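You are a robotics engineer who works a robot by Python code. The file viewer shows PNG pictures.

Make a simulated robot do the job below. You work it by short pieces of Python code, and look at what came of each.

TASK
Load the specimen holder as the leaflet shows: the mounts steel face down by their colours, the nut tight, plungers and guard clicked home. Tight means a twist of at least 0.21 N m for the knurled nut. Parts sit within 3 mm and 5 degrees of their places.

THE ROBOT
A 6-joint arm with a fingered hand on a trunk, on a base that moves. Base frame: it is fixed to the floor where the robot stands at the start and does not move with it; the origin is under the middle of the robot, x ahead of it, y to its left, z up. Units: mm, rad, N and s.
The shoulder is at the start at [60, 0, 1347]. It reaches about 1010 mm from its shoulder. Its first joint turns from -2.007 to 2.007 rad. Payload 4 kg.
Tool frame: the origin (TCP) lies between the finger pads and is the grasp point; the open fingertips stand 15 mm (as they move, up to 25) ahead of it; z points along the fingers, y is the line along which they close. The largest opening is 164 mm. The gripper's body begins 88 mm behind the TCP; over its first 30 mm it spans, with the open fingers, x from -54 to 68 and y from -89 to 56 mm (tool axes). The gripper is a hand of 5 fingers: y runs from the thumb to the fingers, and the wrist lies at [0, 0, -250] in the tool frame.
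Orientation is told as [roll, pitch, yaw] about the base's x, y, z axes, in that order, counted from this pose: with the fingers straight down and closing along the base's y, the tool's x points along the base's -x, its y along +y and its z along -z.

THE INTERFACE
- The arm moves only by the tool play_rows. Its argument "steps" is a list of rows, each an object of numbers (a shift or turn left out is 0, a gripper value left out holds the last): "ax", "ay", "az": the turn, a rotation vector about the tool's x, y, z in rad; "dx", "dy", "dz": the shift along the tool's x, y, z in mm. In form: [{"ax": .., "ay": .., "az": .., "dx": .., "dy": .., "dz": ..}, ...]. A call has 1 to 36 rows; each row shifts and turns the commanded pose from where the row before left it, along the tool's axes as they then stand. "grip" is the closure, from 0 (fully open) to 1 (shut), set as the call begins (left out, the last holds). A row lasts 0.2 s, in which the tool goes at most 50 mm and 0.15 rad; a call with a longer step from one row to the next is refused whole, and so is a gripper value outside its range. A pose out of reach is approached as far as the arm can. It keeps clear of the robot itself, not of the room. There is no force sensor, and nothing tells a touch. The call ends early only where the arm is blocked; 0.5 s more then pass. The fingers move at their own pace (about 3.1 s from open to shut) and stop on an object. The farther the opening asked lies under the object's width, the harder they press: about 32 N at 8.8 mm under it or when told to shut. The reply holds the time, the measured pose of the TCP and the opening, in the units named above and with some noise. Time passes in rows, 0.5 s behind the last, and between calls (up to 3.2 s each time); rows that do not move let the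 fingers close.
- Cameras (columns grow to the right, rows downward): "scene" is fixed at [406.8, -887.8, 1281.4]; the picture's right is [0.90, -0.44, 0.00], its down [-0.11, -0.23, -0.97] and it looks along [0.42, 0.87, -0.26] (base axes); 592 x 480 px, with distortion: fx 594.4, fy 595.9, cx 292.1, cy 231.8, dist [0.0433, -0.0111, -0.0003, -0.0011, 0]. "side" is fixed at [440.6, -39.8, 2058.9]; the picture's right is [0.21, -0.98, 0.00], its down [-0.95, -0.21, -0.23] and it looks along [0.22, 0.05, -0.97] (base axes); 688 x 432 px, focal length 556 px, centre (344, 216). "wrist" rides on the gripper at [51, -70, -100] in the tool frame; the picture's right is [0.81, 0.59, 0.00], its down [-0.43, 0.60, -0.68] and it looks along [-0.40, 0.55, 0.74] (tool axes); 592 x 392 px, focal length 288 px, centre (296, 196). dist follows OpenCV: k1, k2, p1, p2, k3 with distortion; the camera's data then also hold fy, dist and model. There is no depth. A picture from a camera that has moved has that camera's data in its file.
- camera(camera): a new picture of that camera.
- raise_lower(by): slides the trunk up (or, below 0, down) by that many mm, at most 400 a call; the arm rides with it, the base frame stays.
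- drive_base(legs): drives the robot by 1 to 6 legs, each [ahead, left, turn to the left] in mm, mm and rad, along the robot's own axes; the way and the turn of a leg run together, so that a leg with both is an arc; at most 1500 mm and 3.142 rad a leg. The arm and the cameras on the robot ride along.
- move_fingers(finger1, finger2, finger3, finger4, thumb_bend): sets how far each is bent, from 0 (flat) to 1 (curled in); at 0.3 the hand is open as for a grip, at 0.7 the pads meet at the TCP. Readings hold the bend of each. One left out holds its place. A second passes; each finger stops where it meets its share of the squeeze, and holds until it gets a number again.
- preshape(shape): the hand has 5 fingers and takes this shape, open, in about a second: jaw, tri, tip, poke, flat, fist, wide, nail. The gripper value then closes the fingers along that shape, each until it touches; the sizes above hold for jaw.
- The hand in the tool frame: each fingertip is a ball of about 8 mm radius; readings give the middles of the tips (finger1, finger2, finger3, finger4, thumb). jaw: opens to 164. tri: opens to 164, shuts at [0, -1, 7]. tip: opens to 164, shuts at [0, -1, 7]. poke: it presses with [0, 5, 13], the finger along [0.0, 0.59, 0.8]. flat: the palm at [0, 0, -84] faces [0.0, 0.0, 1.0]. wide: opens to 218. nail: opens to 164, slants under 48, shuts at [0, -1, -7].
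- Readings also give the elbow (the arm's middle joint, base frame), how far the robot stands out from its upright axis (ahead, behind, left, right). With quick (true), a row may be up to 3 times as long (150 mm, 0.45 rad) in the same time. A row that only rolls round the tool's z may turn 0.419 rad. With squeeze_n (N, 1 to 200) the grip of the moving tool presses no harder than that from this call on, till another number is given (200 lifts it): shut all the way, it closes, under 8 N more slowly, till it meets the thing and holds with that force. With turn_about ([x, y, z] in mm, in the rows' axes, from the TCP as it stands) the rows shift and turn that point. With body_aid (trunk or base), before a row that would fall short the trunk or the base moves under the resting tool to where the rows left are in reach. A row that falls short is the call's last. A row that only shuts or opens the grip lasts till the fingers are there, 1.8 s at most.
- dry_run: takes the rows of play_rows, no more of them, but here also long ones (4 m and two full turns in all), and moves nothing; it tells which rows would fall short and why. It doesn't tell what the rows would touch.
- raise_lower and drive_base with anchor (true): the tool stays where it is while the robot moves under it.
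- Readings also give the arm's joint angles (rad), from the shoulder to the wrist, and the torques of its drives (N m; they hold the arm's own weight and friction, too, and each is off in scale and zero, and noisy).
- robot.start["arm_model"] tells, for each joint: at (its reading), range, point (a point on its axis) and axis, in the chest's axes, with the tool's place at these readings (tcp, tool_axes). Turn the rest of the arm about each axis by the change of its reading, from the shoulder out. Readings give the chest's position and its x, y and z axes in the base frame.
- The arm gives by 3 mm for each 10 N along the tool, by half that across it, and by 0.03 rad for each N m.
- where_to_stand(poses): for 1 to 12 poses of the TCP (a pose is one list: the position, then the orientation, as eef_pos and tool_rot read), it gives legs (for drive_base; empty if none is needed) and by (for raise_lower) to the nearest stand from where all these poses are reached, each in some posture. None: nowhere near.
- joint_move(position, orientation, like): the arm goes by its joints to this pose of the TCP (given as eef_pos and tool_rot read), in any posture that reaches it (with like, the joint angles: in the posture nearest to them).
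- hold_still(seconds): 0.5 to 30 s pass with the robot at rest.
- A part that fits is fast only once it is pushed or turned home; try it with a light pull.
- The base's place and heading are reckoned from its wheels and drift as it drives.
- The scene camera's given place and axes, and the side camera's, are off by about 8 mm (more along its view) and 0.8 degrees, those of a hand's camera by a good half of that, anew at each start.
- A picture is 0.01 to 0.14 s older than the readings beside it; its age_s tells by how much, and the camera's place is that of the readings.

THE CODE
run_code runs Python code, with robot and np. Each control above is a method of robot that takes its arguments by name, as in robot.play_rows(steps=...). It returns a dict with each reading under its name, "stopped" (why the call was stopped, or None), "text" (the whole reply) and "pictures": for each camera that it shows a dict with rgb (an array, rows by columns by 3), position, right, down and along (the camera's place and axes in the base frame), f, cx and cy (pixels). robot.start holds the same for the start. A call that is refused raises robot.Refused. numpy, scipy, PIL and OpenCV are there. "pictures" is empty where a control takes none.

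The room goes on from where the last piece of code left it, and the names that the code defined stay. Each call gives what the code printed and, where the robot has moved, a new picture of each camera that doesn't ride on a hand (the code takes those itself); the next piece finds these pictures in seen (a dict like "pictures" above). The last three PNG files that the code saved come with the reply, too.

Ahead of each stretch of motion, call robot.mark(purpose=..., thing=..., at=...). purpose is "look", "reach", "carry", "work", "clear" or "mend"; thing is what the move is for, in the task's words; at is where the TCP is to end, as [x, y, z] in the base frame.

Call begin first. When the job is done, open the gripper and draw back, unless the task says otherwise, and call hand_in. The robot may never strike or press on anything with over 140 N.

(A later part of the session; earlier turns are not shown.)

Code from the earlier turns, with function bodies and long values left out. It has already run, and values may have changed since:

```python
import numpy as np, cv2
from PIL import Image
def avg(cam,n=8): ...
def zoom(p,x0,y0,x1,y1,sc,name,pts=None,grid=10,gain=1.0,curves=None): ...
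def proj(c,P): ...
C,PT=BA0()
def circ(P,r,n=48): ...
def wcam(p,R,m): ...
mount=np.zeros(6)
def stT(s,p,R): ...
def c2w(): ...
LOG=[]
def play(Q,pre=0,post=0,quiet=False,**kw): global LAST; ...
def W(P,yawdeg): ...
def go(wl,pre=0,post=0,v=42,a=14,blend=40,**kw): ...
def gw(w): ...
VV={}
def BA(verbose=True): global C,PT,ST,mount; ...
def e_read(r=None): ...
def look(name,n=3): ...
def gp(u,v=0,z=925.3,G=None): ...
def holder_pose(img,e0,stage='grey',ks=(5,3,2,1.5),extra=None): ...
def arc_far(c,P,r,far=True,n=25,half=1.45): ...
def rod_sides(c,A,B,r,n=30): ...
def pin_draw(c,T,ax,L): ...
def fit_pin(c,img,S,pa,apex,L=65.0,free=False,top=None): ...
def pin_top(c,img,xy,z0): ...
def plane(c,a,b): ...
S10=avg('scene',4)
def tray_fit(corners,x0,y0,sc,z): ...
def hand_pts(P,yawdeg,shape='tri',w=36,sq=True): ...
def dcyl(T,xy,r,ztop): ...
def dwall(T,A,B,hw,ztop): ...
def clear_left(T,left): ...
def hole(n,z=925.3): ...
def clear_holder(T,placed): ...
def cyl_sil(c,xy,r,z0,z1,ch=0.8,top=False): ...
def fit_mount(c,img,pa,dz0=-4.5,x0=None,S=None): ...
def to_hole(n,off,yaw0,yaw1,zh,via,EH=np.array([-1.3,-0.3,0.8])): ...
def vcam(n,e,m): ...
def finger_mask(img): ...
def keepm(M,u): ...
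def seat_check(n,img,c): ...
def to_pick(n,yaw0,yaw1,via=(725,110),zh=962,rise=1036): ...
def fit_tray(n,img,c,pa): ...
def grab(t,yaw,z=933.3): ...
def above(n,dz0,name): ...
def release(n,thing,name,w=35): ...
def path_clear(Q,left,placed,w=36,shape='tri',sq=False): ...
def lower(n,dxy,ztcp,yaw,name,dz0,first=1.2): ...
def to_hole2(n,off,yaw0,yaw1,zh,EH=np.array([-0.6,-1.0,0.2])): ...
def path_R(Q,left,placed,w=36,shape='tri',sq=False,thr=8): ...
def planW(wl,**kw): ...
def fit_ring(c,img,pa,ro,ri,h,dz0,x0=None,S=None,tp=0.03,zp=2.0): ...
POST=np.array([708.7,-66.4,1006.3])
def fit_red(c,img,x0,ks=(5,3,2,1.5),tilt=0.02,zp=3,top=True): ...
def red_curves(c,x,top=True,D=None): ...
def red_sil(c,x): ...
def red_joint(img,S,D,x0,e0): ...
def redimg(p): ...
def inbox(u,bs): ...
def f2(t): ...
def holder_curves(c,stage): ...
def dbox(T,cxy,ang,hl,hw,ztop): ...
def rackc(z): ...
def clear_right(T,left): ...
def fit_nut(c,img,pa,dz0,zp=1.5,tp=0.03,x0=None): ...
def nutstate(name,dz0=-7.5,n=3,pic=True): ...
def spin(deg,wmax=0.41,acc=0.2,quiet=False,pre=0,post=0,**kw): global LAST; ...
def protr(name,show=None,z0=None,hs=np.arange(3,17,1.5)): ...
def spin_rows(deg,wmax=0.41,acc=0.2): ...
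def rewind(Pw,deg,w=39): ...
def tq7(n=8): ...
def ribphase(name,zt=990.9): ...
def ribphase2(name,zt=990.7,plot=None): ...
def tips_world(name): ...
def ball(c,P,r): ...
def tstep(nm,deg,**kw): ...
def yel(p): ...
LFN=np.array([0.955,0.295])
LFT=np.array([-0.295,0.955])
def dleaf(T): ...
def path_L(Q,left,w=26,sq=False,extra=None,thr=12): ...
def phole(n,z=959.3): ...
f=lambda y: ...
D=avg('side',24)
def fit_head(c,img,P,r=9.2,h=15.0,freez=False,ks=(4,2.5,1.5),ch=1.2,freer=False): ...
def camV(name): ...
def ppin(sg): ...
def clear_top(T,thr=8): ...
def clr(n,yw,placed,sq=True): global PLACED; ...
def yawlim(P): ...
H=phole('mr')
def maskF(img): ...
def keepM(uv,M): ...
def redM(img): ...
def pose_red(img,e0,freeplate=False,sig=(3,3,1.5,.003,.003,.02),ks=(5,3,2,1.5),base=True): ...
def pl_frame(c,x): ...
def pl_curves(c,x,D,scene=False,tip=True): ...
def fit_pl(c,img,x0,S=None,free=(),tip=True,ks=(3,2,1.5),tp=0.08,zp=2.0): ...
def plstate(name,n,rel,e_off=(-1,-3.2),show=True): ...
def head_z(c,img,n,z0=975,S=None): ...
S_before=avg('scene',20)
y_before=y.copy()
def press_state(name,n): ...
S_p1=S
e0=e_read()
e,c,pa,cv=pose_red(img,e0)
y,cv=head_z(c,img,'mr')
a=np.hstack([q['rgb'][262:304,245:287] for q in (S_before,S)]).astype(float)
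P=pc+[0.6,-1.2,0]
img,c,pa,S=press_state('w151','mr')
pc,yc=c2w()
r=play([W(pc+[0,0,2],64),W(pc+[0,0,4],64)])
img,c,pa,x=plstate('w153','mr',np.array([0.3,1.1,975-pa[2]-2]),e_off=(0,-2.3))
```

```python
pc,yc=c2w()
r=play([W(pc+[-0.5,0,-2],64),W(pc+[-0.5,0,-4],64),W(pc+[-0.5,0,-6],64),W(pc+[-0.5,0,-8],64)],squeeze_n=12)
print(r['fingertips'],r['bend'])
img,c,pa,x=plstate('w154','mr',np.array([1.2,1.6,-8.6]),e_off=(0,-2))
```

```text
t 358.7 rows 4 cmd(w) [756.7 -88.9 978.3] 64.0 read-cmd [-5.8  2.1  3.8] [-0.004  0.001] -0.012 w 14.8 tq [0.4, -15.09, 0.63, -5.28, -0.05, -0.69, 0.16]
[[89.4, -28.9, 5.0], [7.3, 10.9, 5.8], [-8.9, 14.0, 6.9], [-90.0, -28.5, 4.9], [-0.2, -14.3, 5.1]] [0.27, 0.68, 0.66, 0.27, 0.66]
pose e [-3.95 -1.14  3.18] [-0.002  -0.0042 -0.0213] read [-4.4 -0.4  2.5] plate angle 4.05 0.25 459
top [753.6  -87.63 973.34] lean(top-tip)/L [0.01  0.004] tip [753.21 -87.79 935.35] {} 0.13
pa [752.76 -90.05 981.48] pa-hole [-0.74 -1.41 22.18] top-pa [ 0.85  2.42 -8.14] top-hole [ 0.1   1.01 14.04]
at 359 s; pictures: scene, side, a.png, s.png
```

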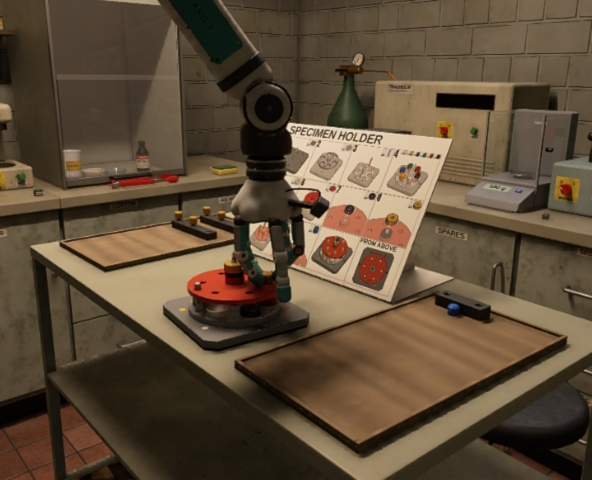

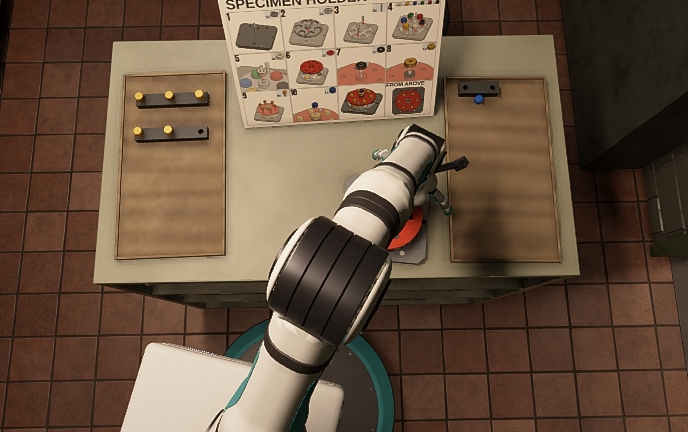

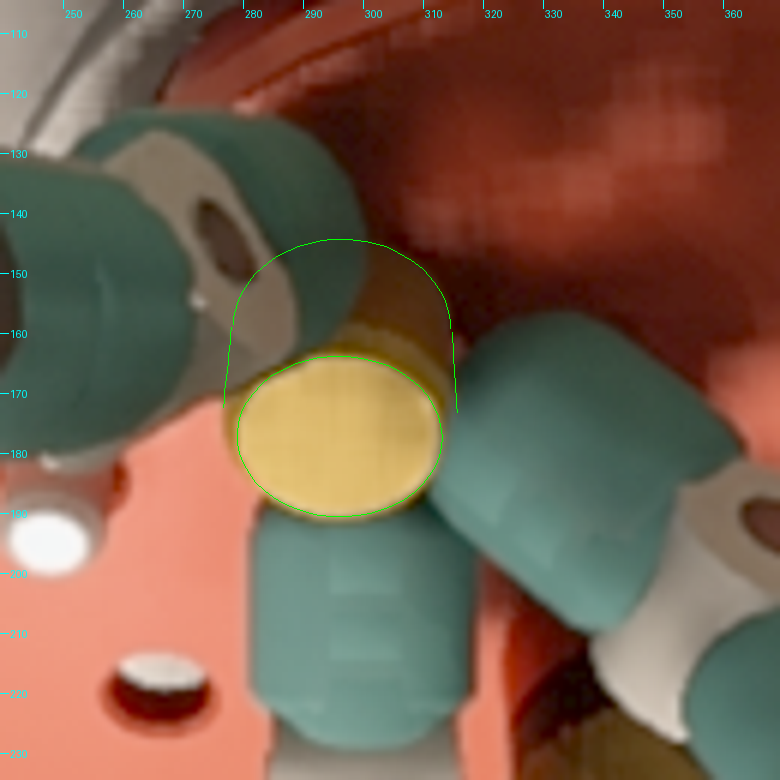

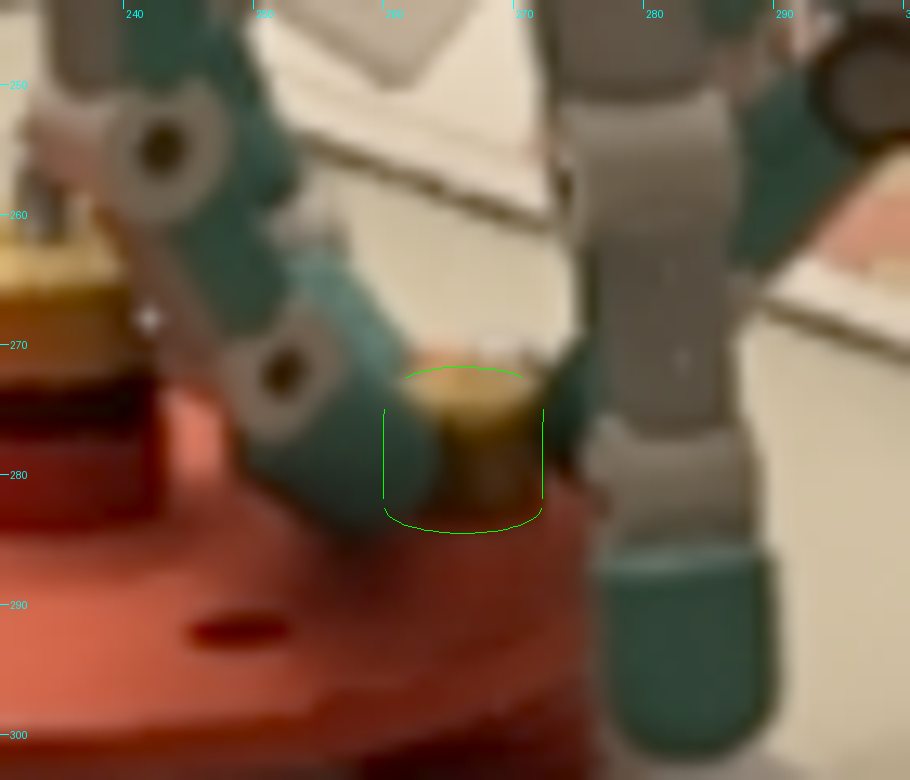

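```python
pc,yc=c2w()
r=play([W(pc+[0,0,2.5],64),W(pc+[0,0,4.3],64),W(pc+[0,0,5.5],64)])
print(r['fingertips'],r['bend'])
img,c,pa,x=plstate('w155','mr',np.array([0.9,2.0,-8.4]),e_off=(0,-2))
S=avg('scene',20); print(S['rgb'][268:288,264:268].astype(float).mean(1)[:,1].round().astype(int))
```

```text
t 359.5 rows 3 cmd(w) [756.7 -88.9 983.8] 64.0 read-cmd [-4.8  0.6  2.1] [0.001 0.003] -0.014 w 14.0 tq [0.56, -19.97, 0.43, -6.1, -0.14, -0.19, 0.18]
[[89.4, -28.9, 5.0], [7.3, 10.9, 5.8], [-9.0, 12.2, 7.2], [-90.0, -28.5, 4.9], [0.1, -14.4, 5.6]] [0.27, 0.68, 0.66, 0.27, 0.66]
pose e [-3.55 -1.18  0.14] [-0.0017  0.0005 -0.0206] read [-3.4 -1.9  0.8] plate angle 4.05 0.25 456
top [754.61 -87.81 975.24] lean(top-tip)/L [0.057 0.014] tip [752.46 -88.35 937.3 ] {} 0.14
pa [753.16 -90.08 983.94] pa-hole [-0.34 -1.45 24.64] top-pa [ 1.45  2.28 -8.7 ] top-hole [ 1.11  0.83 15.94]
[170 168 153 129 121 107  52  26  14  12  11   9   8   6   5   4   9  10
  11  11]
at 359 s; pictures: scene, side, a.png, s.png
```

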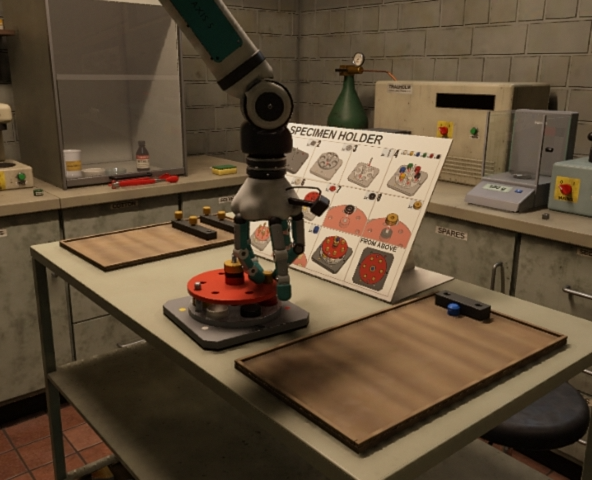

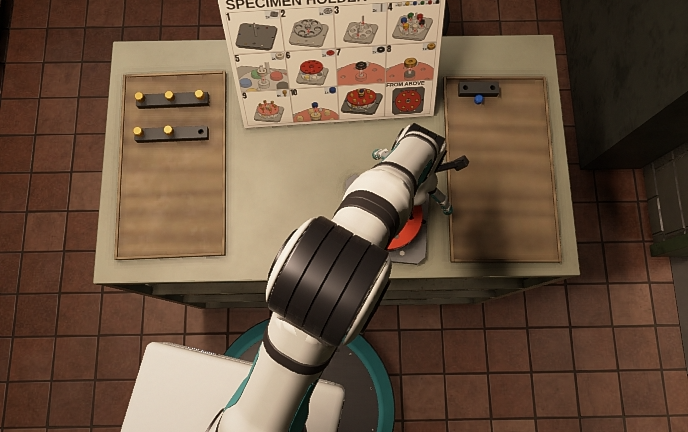

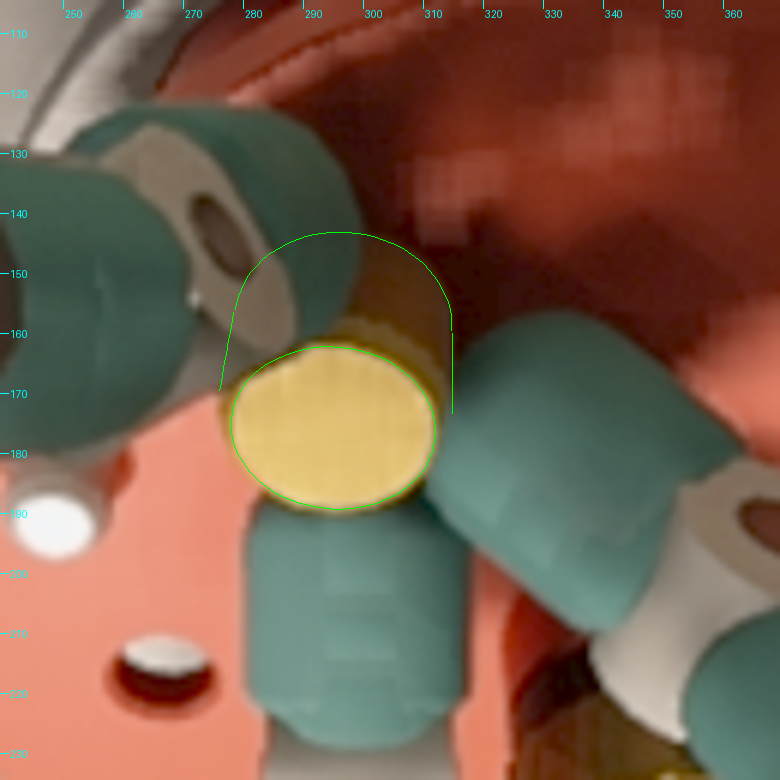

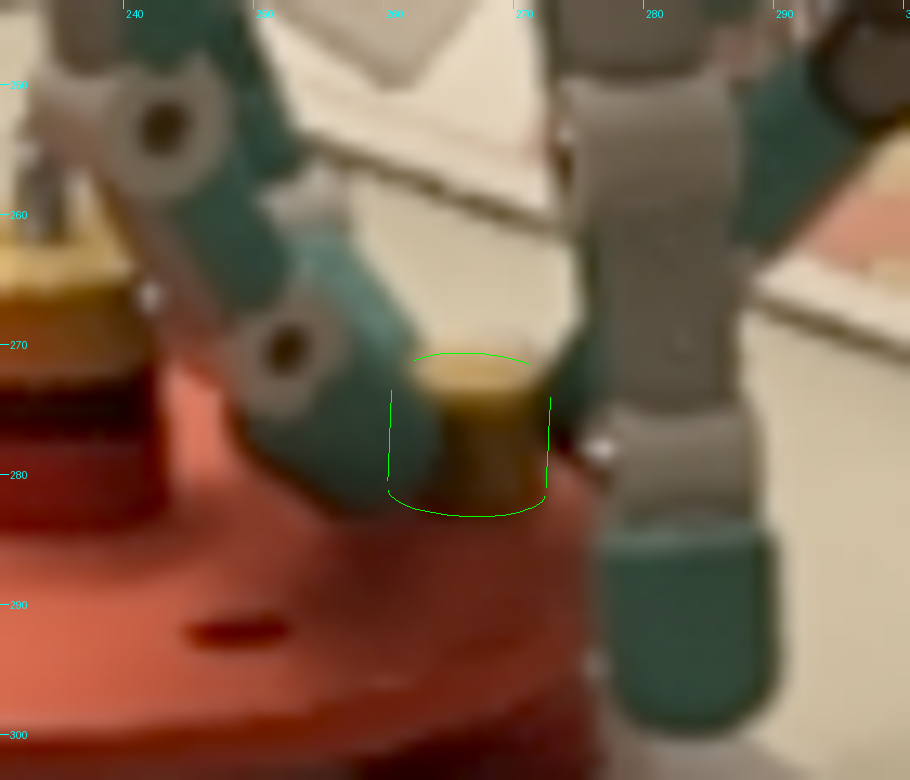

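```python
print(LFN,LFT, len(VV))
def LP(t,z): n=887+(z-910)*0.5636; return np.stack([n*LFN[0]+t*LFT[0],n*LFN[1]+t*LFT[1],z+0*t],-1)
def rect(c,im,t0,t1,z0,z1,sc):
    tt_,zz=np.meshgrid(np.linspace(t0,t1,int(abs(t1-t0)*sc)),np.linspace(z1,z0,int((z1-z0)*1.148*sc)))
    uv=proj(c,LP(tt_,zz).reshape(-1,3)).reshape(*tt_.shape,2).astype(np.float32)
    return cv2.remap(im['rgb'],uv[...,0],uv[...,1],cv2.INTER_CUBIC)
Image.fromarray(rect(C['side'],D,20,-410,905,1090,3)).save('a.png')
L=[]
for k,V in VV.items():
    try:
        p,R=stT(ST[V['st']],V['p'],V['R']); cc=wcam(p,R,mount)
    except Exception as ex: continue
    P=LP(np.array([0.,-90,0,-90]),np.array([925.,925,985,985])); 
    dep=((P-cc['t'])@cc['R'])[:,2] if True else 0
    u=proj(cc,P)
    if (u[:,0]>0).all() and (u[:,0]<592).all() and (u[:,1]>0).all() and (u[:,1]<392).all():
        ar=abs(np.cross(u[1]-u[0],u[2]-u[0])); L.append((round(float(ar)),k,u.mean(0).round(),dep.min().round()))
print(sorted(L,key=lambda q:-q[0])[:25])
```

```text
[0.955 0.295] [-0.295  0.955] 151
[(5578, 'w80', array([534., 291.]), np.float64(309.0)), (4854, 'w137', array([169., 264.]), np.float64(301.0)), (3950, 'w104', array([447., 337.]), np.float64(342.0)), (3923, 'w103', array([448., 336.]), np.float64(343.0)), (3844, 'w102', array([446., 333.]), np.float64(346.0)), (3426, 'w142', array([ 55., 301.]), np.float64(265.0)), (3368, 'w112', array([400., 349.]), np.float64(353.0)), (2924, 'w19', array([128., 305.]), np.float64(316.0)), (2914, 'w23', array([130., 307.]), np.float64(316.0)), (2899, 'w134', array([345., 355.]), np.float64(361.0)), (2899, 'w136', array([345., 355.]), np.float64(361.0)), (2800, 'w131', array([193., 348.]), np.float64(331.0)), (2709, 'w133', array([301., 356.]), np.float64(360.0)), (2676, 'w116', array([266.,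 357.]), np.float64(353.0)), (2660, 'w132', array([248., 354.]), np.float64(350.0))]
at 359 s; pictures: a.png
```

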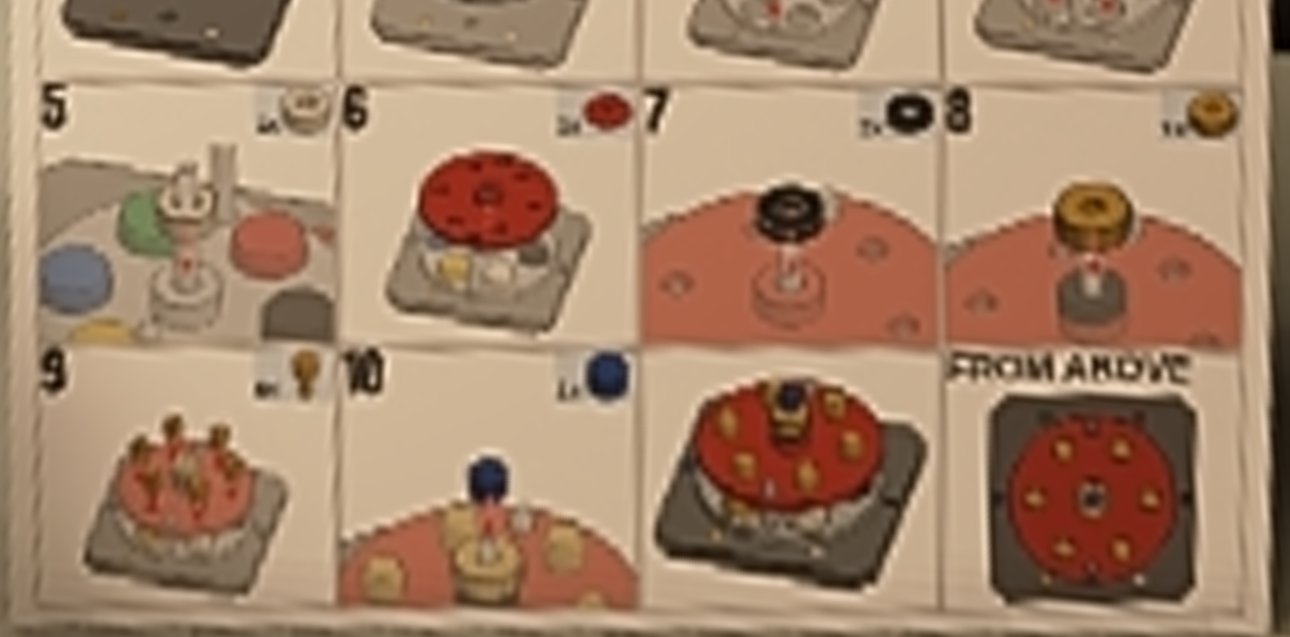

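```python
rows=[]
for k in ['w80','w137','w142','w104']:
    V=VV[k]; p,R=stT(ST[V['st']],V['p'],V['R']); cc=wcam(p,R,mount)
    rows.append(rect(cc,V['img'],20,-300,905,995,4.5))
Image.fromarray(np.vstack(rows[:2])).save('a.png'); Image.fromarray(np.vstack(rows[2:])).save('b.png')
Image.fromarray(rect(C['scene'],S10,20,-410,905,1000,3.4)).save('c.png')
```

```text
at 359 s; pictures: a.png, b.png, c.png
```

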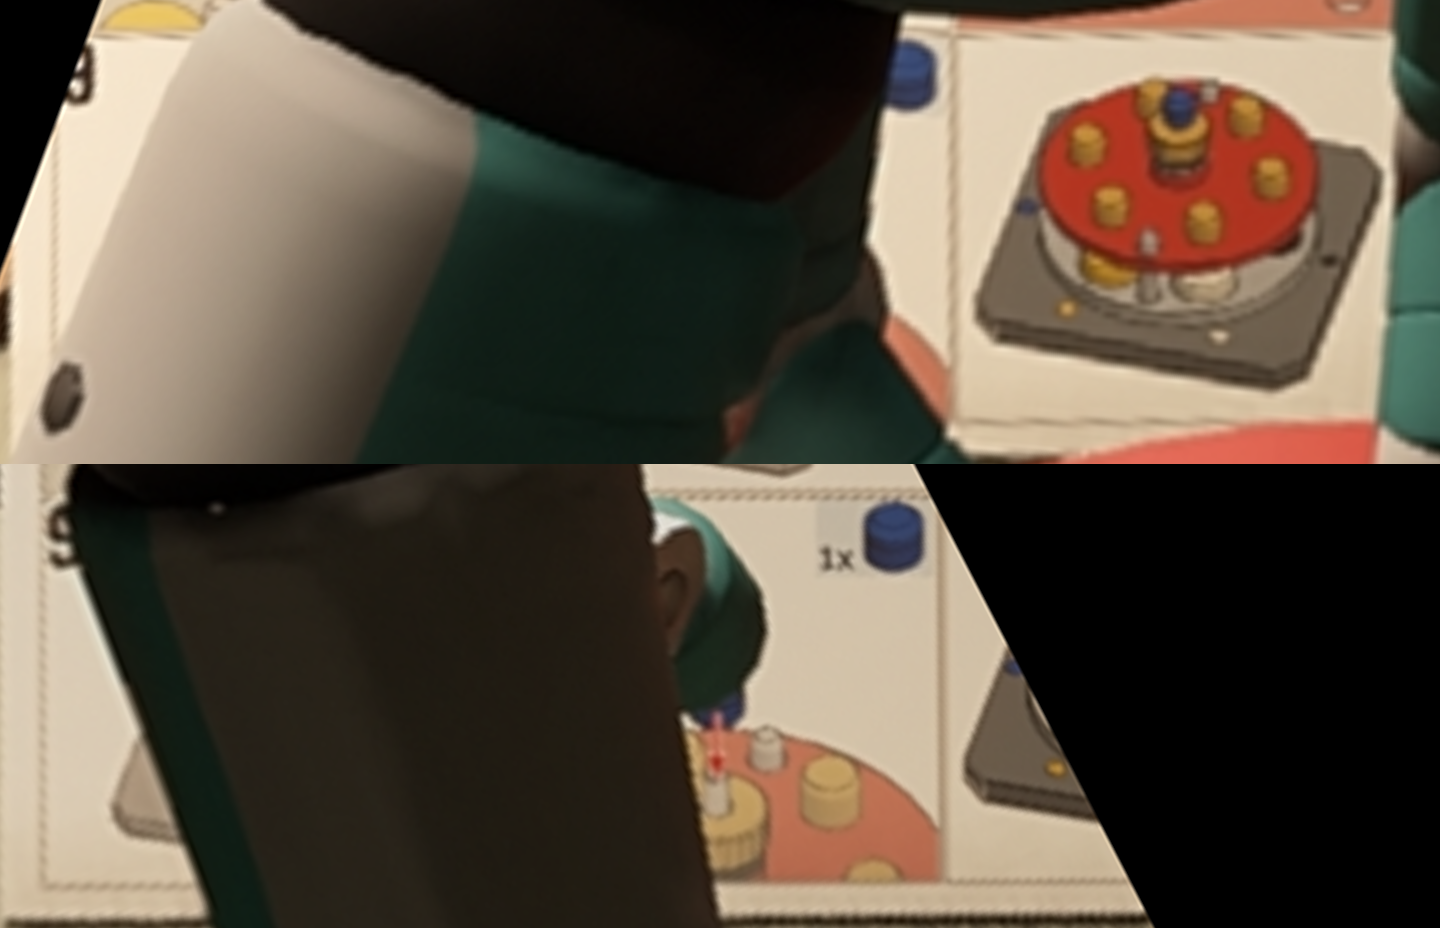

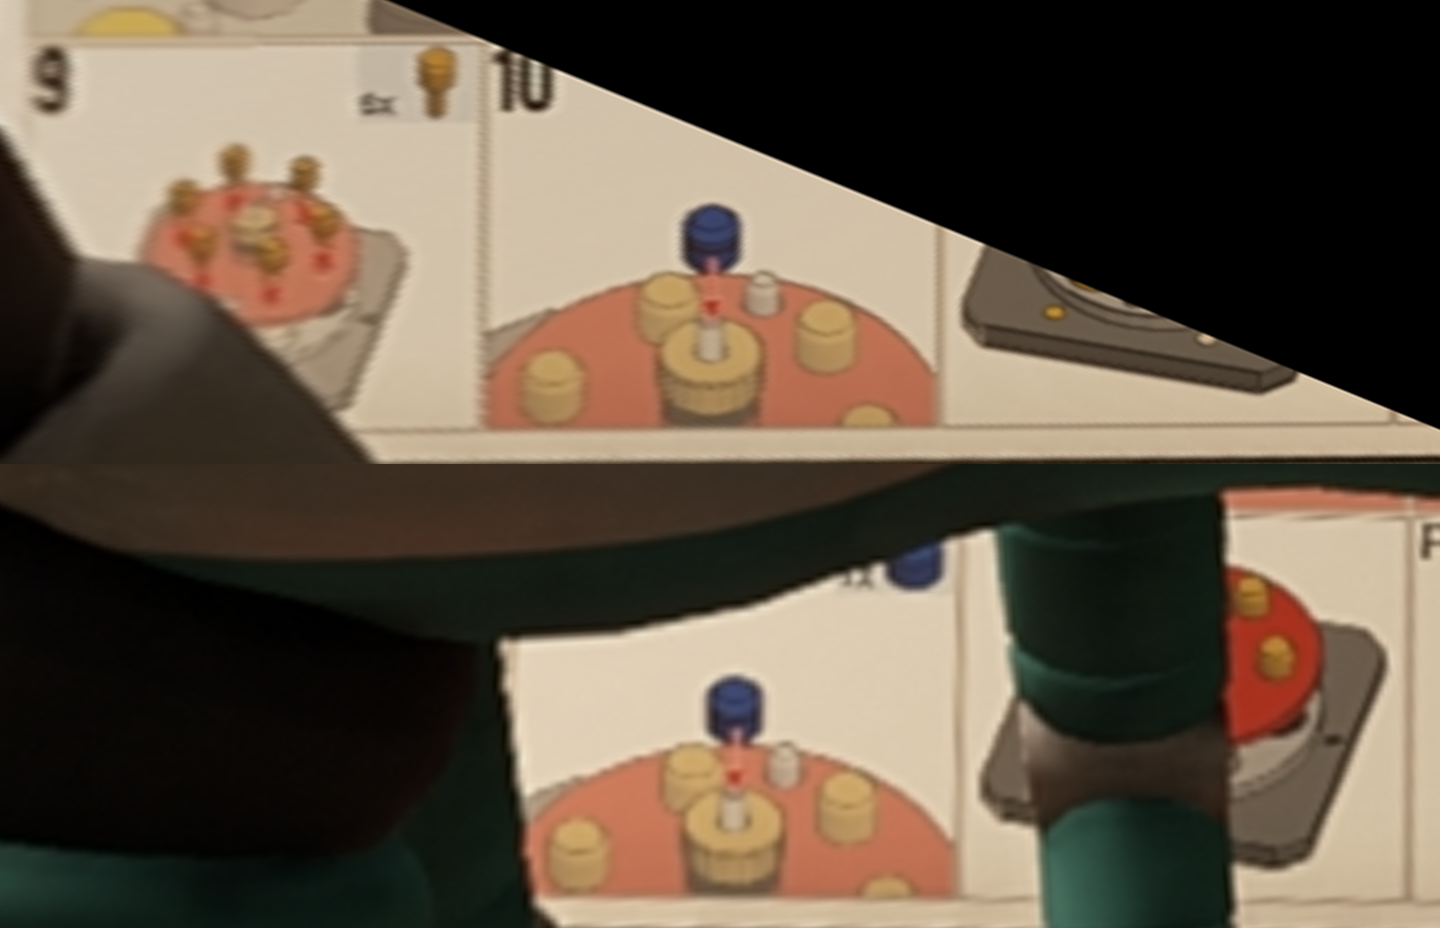

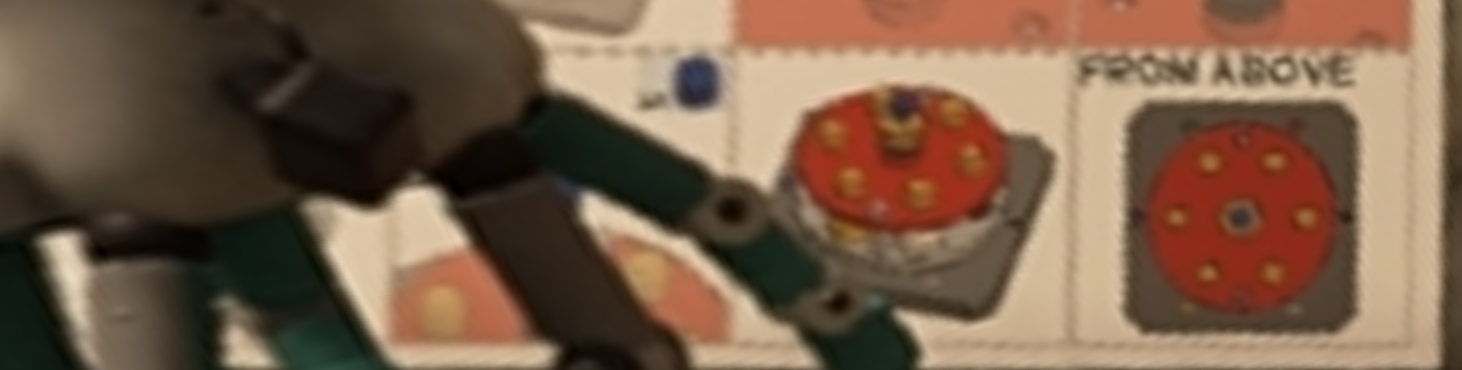

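```python
for p,yw,r in LOG:
    if 265<r['time_s']<330 and abs(p[0]-710)<15 and abs(p[1]+68)<15:
        print(r['time_s'],p.round(1),round(np.degrees(yw),1),'rd',round(np.degrees(r['tool_rot'][2]),1),'dz',round(r['eef_pos'][2]-p[2],1),'w',r['grip_width'],'j2',r['joint torques'][1],'j7',r['joint torques'][6])
```

```text
269.9 [711.7 -68.2 998.8] 91.9 rd 91.9 dz 1.8 w 39.9 j2 -13.92 j7 0.23
273.3 [711.7 -68.2 998.8] -73.1 rd -73.1 dz 0.8 w 25.9 j2 -14.56 j7 0.19
275.9 [711.7 -68.2 998.8] -233.1 rd 126.8 dz -0.2 w 26.6 j2 -14.26 j7 0.21
280.7 [711.7 -68.2 997.8] 91.9 rd 91.8 dz -0.1 w 38.6 j2 -14.34 j7 0.2
283.7 [711.7 -68.2 997.8] -18.1 rd -18.3 dz -0.5 w 25.6 j2 -16.72 j7 0.2
285.7 [711.7 -68.2 997.8] -128.1 rd -128.4 dz -1.0 w 26.0 j2 -16.32 j7 0.16
286.5 [711.7 -68.5 996.6] -135.1 rd -135.6 dz -0.1 w 26.0 j2 -15.3 j7 0.28
288.5 [711.7 -68.5 996.6] -235.1 rd 124.3 dz -0.2 w 26.9 j2 -16.41 j7 0.21
293.3 [711.4 -68.5 996.6] 91.9 rd 91.8 dz 0.5 w 38.5 j2 -14.56 j7 0.23
296.1 [711.4 -68.5 996.6] 11.9 rd 11.5 dz -0.5 w 26.9 j2 -14.17 j7 0.24
297.9 [711.4 -68.5 996.6] -68.1 rd -68.1 dz -0.2 w 27.3 j2 -14.09 j7 0.28
299.4 [711.4 -68.5 996.6] -78.1 rd -77.9 dz -0.4 w 27.0 j2 -14.54 j7 0.29
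300.4 [711.4 -68.5 996.6] -88.1 rd -88.1 dz -1.2 w 27.0 j2 -14.2 j7 0.38
301.5 [711.4 -68.5 996.6] -98.1 rd -98.0 dz -0.8 w 26.9 j2 -15.55 j7 0.37
302.6 [711.4 -68.5 996.6] -108.1 rd -107.9 dz -0.9 w 27.2 j2 -16.56 j7 0.39
303.7 [711.4 -68.5 996.6] -118.1 rd -118.1 dz -0.9 w 27.0 j2 -15.92 j7 0.47
304.8 [711.4 -68.5 996.6] -128.1 rd -127.7 dz -0.8 w 27.0 j2 -16.35 j7 0.48
306.2 [711.4 -68.5 996.6] -148.1 rd -148.6 dz 1.1 w 26.8 j2 -14.36 j7 0.26
307.9 [711.4 -68.7 996.4] -148.1 rd -148.6 dz 0.0 w 36.5 j2 -14.58 j7 0.21
310.7 [711.4 -68.7 996.4] -157.1 rd -157.3 dz 1.3 w 27.6 j2 -14.55 j7 0.27
311.7 [711.4 -68.7 996.4] -166.1 rd -166.3 dz 1.0 w 27.9 j2 -15.74 j7 0.3
313.4 [711.4 -68.7 996.4] -175.1 rd -175.3 dz 0.7 w 27.3 j2 -13.04 j7 0.12
315.1 [711.4 -68.6 996. ] -175.1 rd -175.3 dz -1.6 w 37.6 j2 -14.67 j7 0.21
318.0 [711.4 -68.6 996. ] -187.1 rd 172.5 dz 0.9 w 28.6 j2 -11.98 j7 0.32
322.8 [711.3 -68.6 998.4] 27.9 rd 27.6 dz -0.2 w 38.4 j2 -13.84 j7 0.15
325.5 [711.3 -68.6 998.4] 15.9 rd 15.8 dz -1.1 w 27.0 j2 -14.55 j7 0.32
326.5 [711.3 -68.6 998.4] 3.9 rd 4.0 dz -0.4 w 26.6 j2 -14.84 j7 0.36
328.0 [711.3 -68.6 998.4] -6.1 rd -5.9 dz -0.6 w 27.2 j2 -16.09 j7 0.58
329.5 [711.3 -68.6 998.4] -6.1 rd -6.4 dz 0.6 w 36.6 j2 -14.37 j7 0.21
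at 359 s; pictures: none, as the robot has not moved
```

```python
def nut_unwrap(c,img,a0=-45,a1=45,zt=990.8):
    cd=np.arctan2(c['t'][1]-POST[1],c['t'][0]-POST[0]); a=np.radians(np.arange(round(np.degrees(cd))+a0,round(np.degrees(cd))+a1,0.25))
    zs=np.arange(2,-14,-0.125)
    uv=np.array([proj(c,np.c_[POST[0]+16.3*np.cos(a),POST[1]+16.3*np.sin(a),np.full(len(a),zt+dz)]) for dz in zs]).astype(np.float32)
    return cv2.remap(img['rgb'],uv[...,0],uv[...,1],cv2.INTER_CUBIC),np.degrees(a)
img,c,pa=look('w156',12); e,c,pa,cv=pose_red(img,VV['w155']['e'],freeplate=True); VV['w156']['e']=e
U,a=nut_unwrap(c,img); print(a[0],a[-1])
U2,a2=nut_unwrap(camV('w150'),VV['w150']['img']); print(a2[0])
g=lambda U:(255*(U/255.)**(1/1.8)).astype(np.uint8)
Image.fromarray(np.vstack([g(U),g(U2)])).resize((360*3,256*3),Image.BICUBIC).save('a.png')
zoom(img,290,190,400,300,8,'b.png',gain=1.7,curves=[proj(c,circ([POST[0],POST[1],990.8],16.3))])
S_ref=avg('scene',24)
```

```text
pose e [-3.56 -1.11  0.14] [-0.0016  0.0005 -0.0195] read [-3.5 -1.2  0.1] plate angle 4.35 0.23 457
-94.0 -4.25
-94.0
at 359 s; pictures: a.png, b.png
```

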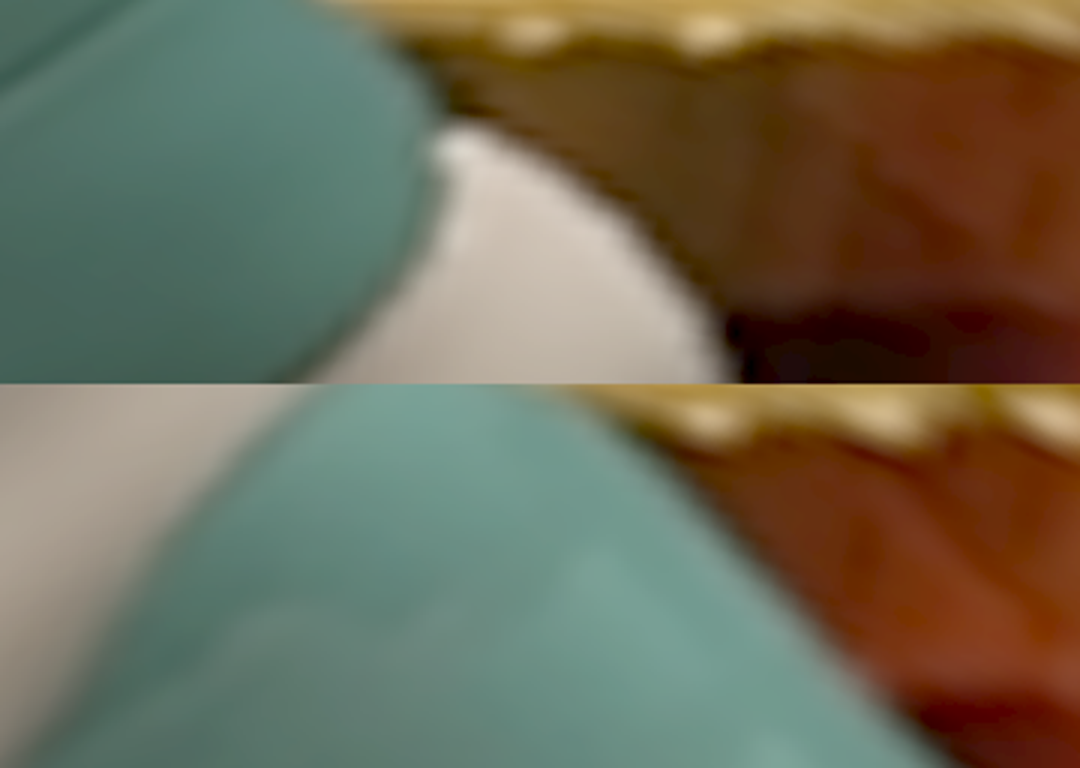

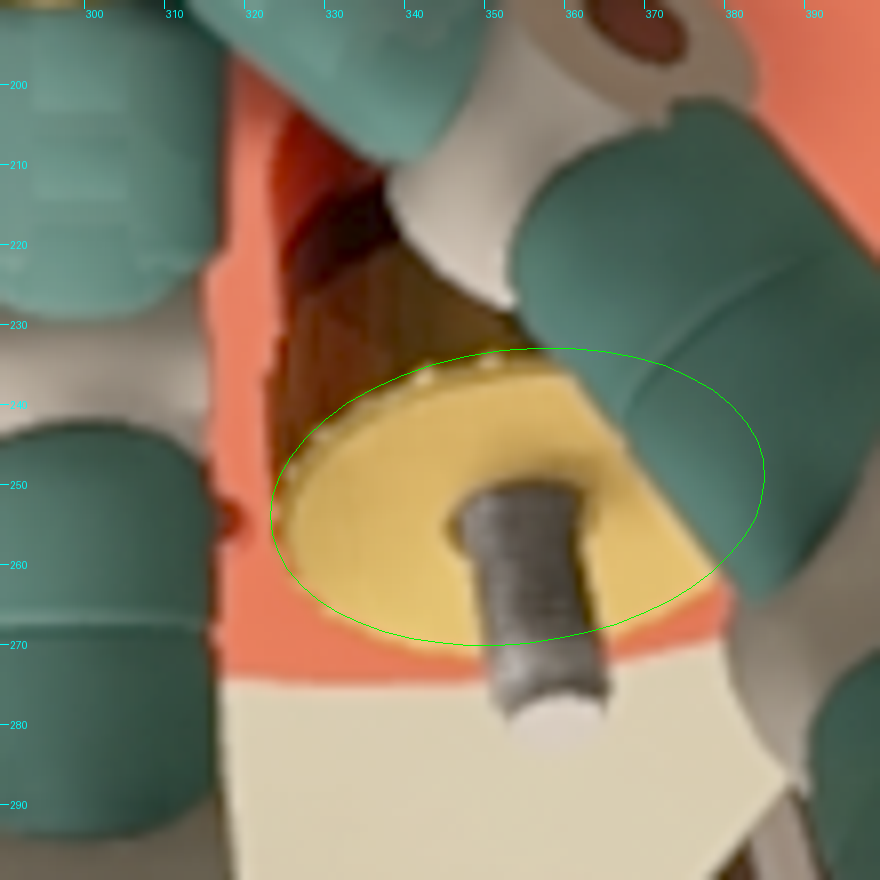

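```python
pc,yc=c2w(); tg=np.array([np.cos(np.radians(66)),np.sin(np.radians(66)),0])
robot.mark(purpose='mend',thing='red plate',at=[float(v) for v in pc+4*tg+[0,0,-1.5]])
r=play([W(pc+1.0*tg+[0,0,-1.5],64),W(pc+2.5*tg+[0,0,-1.5],64),W(pc+4*tg+[0,0,-1.5],64)])
print(r['fingertips'])
def plate_now(name,e_off=(0,-2),show=True):
    img,c,pa=look(name,8); e0=e_read(); e0[:2]+=e_off; e0[5]=-0.018
    e,c,pa,cv=pose_red(img,e0,freeplate=True); e,c,pa,cv=pose_red(img,e,freeplate=True); VV[name]['e']=e
    U,a=nut_unwrap(c,img,a0=-45,a1=45); print('a0',a[0],'pa',pa.round(2))
    return img,c,pa,cv,U
img,c,pa,cv,U3=plate_now('w157')
Image.fromarray(np.vstack([g(U),g(U3)])).resize((360*3,256*3),Image.BICUBIC).save('a.png')
zoom(img,210,0,480,300,3.6,'b.png',curves=cv,gain=1.5)
```

```text
t 360.3 rows 3 cmd(w) [758.3 -85.3 982.3] 64.0 read-cmd [-5.9 -0.6  1.7] [0.001 0.005] -0.014 w 13.9 tq [-2.71, -18.52, 0.59, -5.9, 0.64, -0.6, 0.22]
[[89.4, -28.9, 5.0], [8.1, 10.1, 6.6], [-9.0, 12.2, 7.2], [-90.0, -28.5, 4.9], [0.3, -15.4, 8.1]]
pose e [-4.64 -3.04  0.71] [-0.0035  0.0017 -0.0192] read [-4.5 -3.1  0.4] plate angle 4.7 0.2 466
pose e [-4.63 -3.02  0.72] [-0.0038  0.0018 -0.0191] read [-4.6 -3.   0.7] plate angle 4.71 0.21 476
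a0 -94.0 pa [753.7  -88.28 983.02]
at 360 s; pictures: scene, side, a.png, b.png
```

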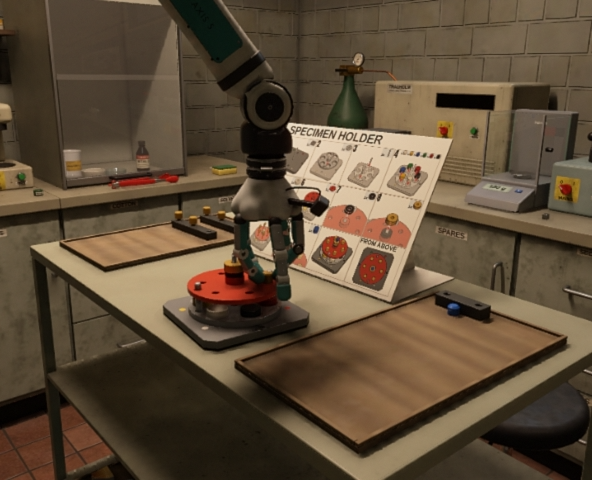

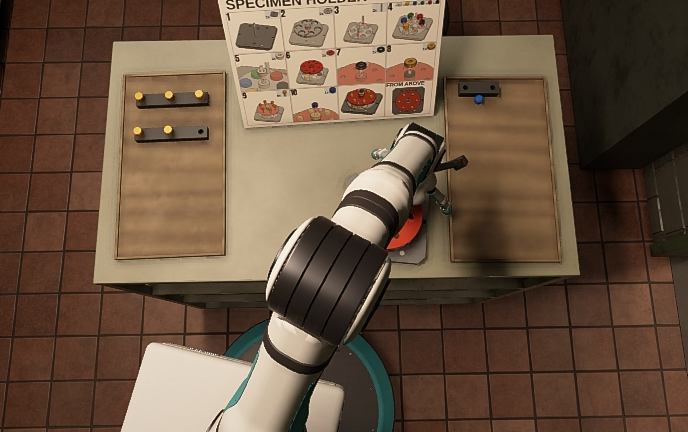

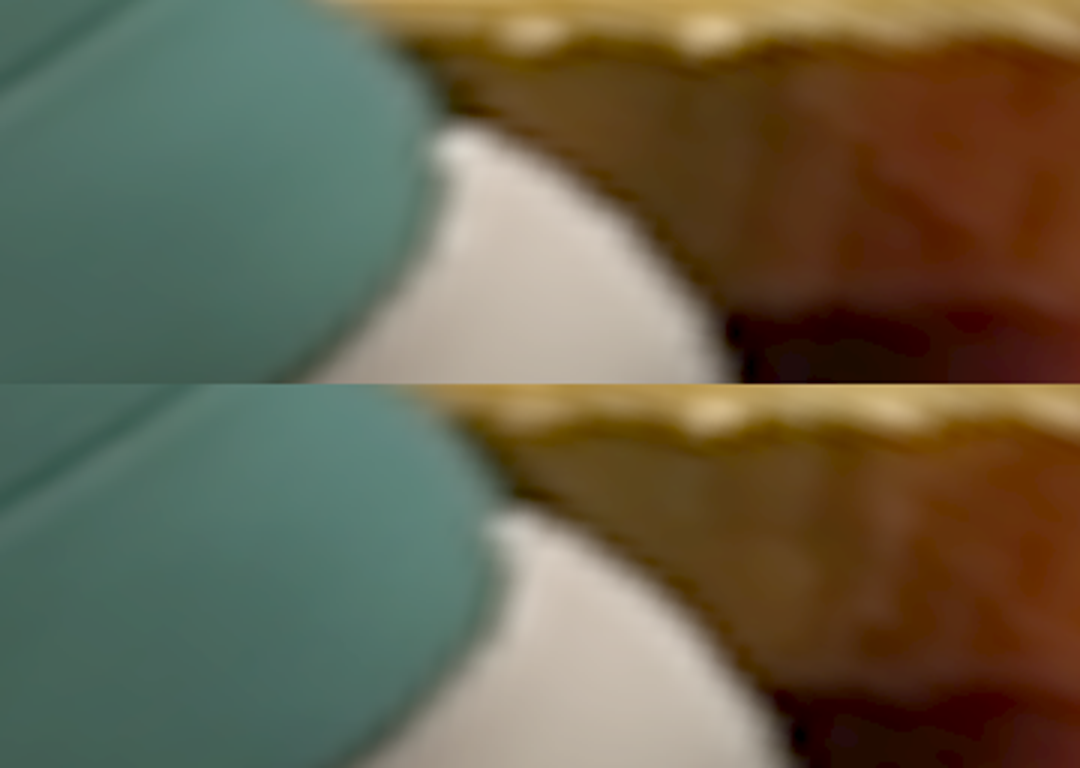

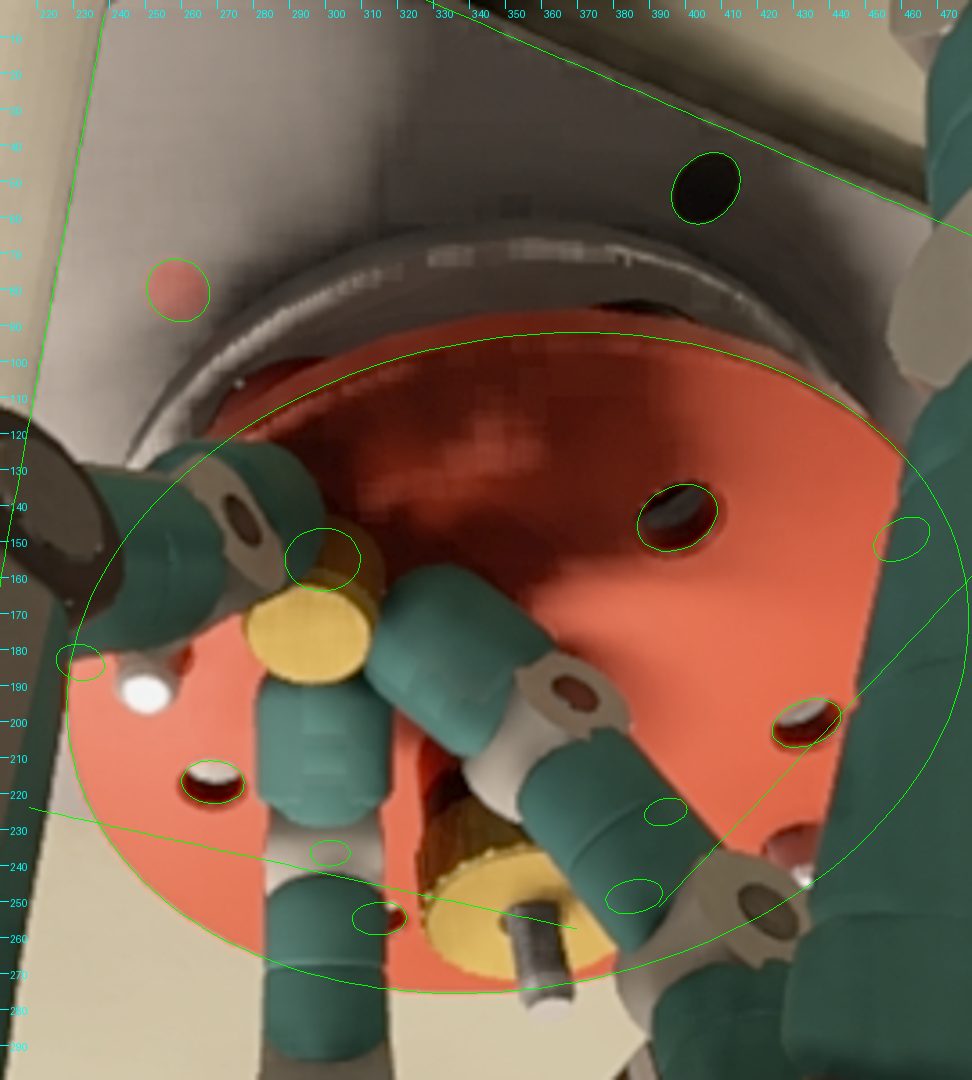

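```python
pc,yc=c2w()
r=play([W(pc+1.0*tg,64),W(pc+2.0*tg,64),W(pc+3*tg,64)])
print(r['fingertips'])
img,c,pa,cv,U3=plate_now('w158')
Image.fromarray(np.vstack([g(U),g(U3)])).resize((360*3,256*3),Image.BICUBIC).save('a.png')
zoom(img,210,0,480,300,3.6,'b.png',curves=cv,gain=1.5)
```

```text
t 361.2 rows 3 cmd(w) [759.6 -82.5 982.3] 64.0 read-cmd [-6.  -2.6  1.6] [0.001 0.007] -0.014 w 13.9 tq [-4.53, -17.99, 0.61, -6.31, 1.27, -1.03, 0.22]
[[89.4, -28.9, 5.0], [9.0, 10.2, 5.8], [-8.0, 13.4, 6.2], [-90.0, -28.5, 4.9], [0.2, -15.0, 6.1]]
pose e [-4.7  -3.82  1.15] [-0.0035  0.0024 -0.019 ] read [-4.6 -5.1  0.3] plate angle 5.12 0.2 444
pose e [-4.68 -3.68  1.18] [-0.0056  0.0025 -0.0188] read [-4.7 -3.8  1.2] plate angle 5.11 0.2 442
a0 -92.0 pa [754.88 -86.19 983.48]
at 361 s; pictures: scene, side, a.png, b.png
```

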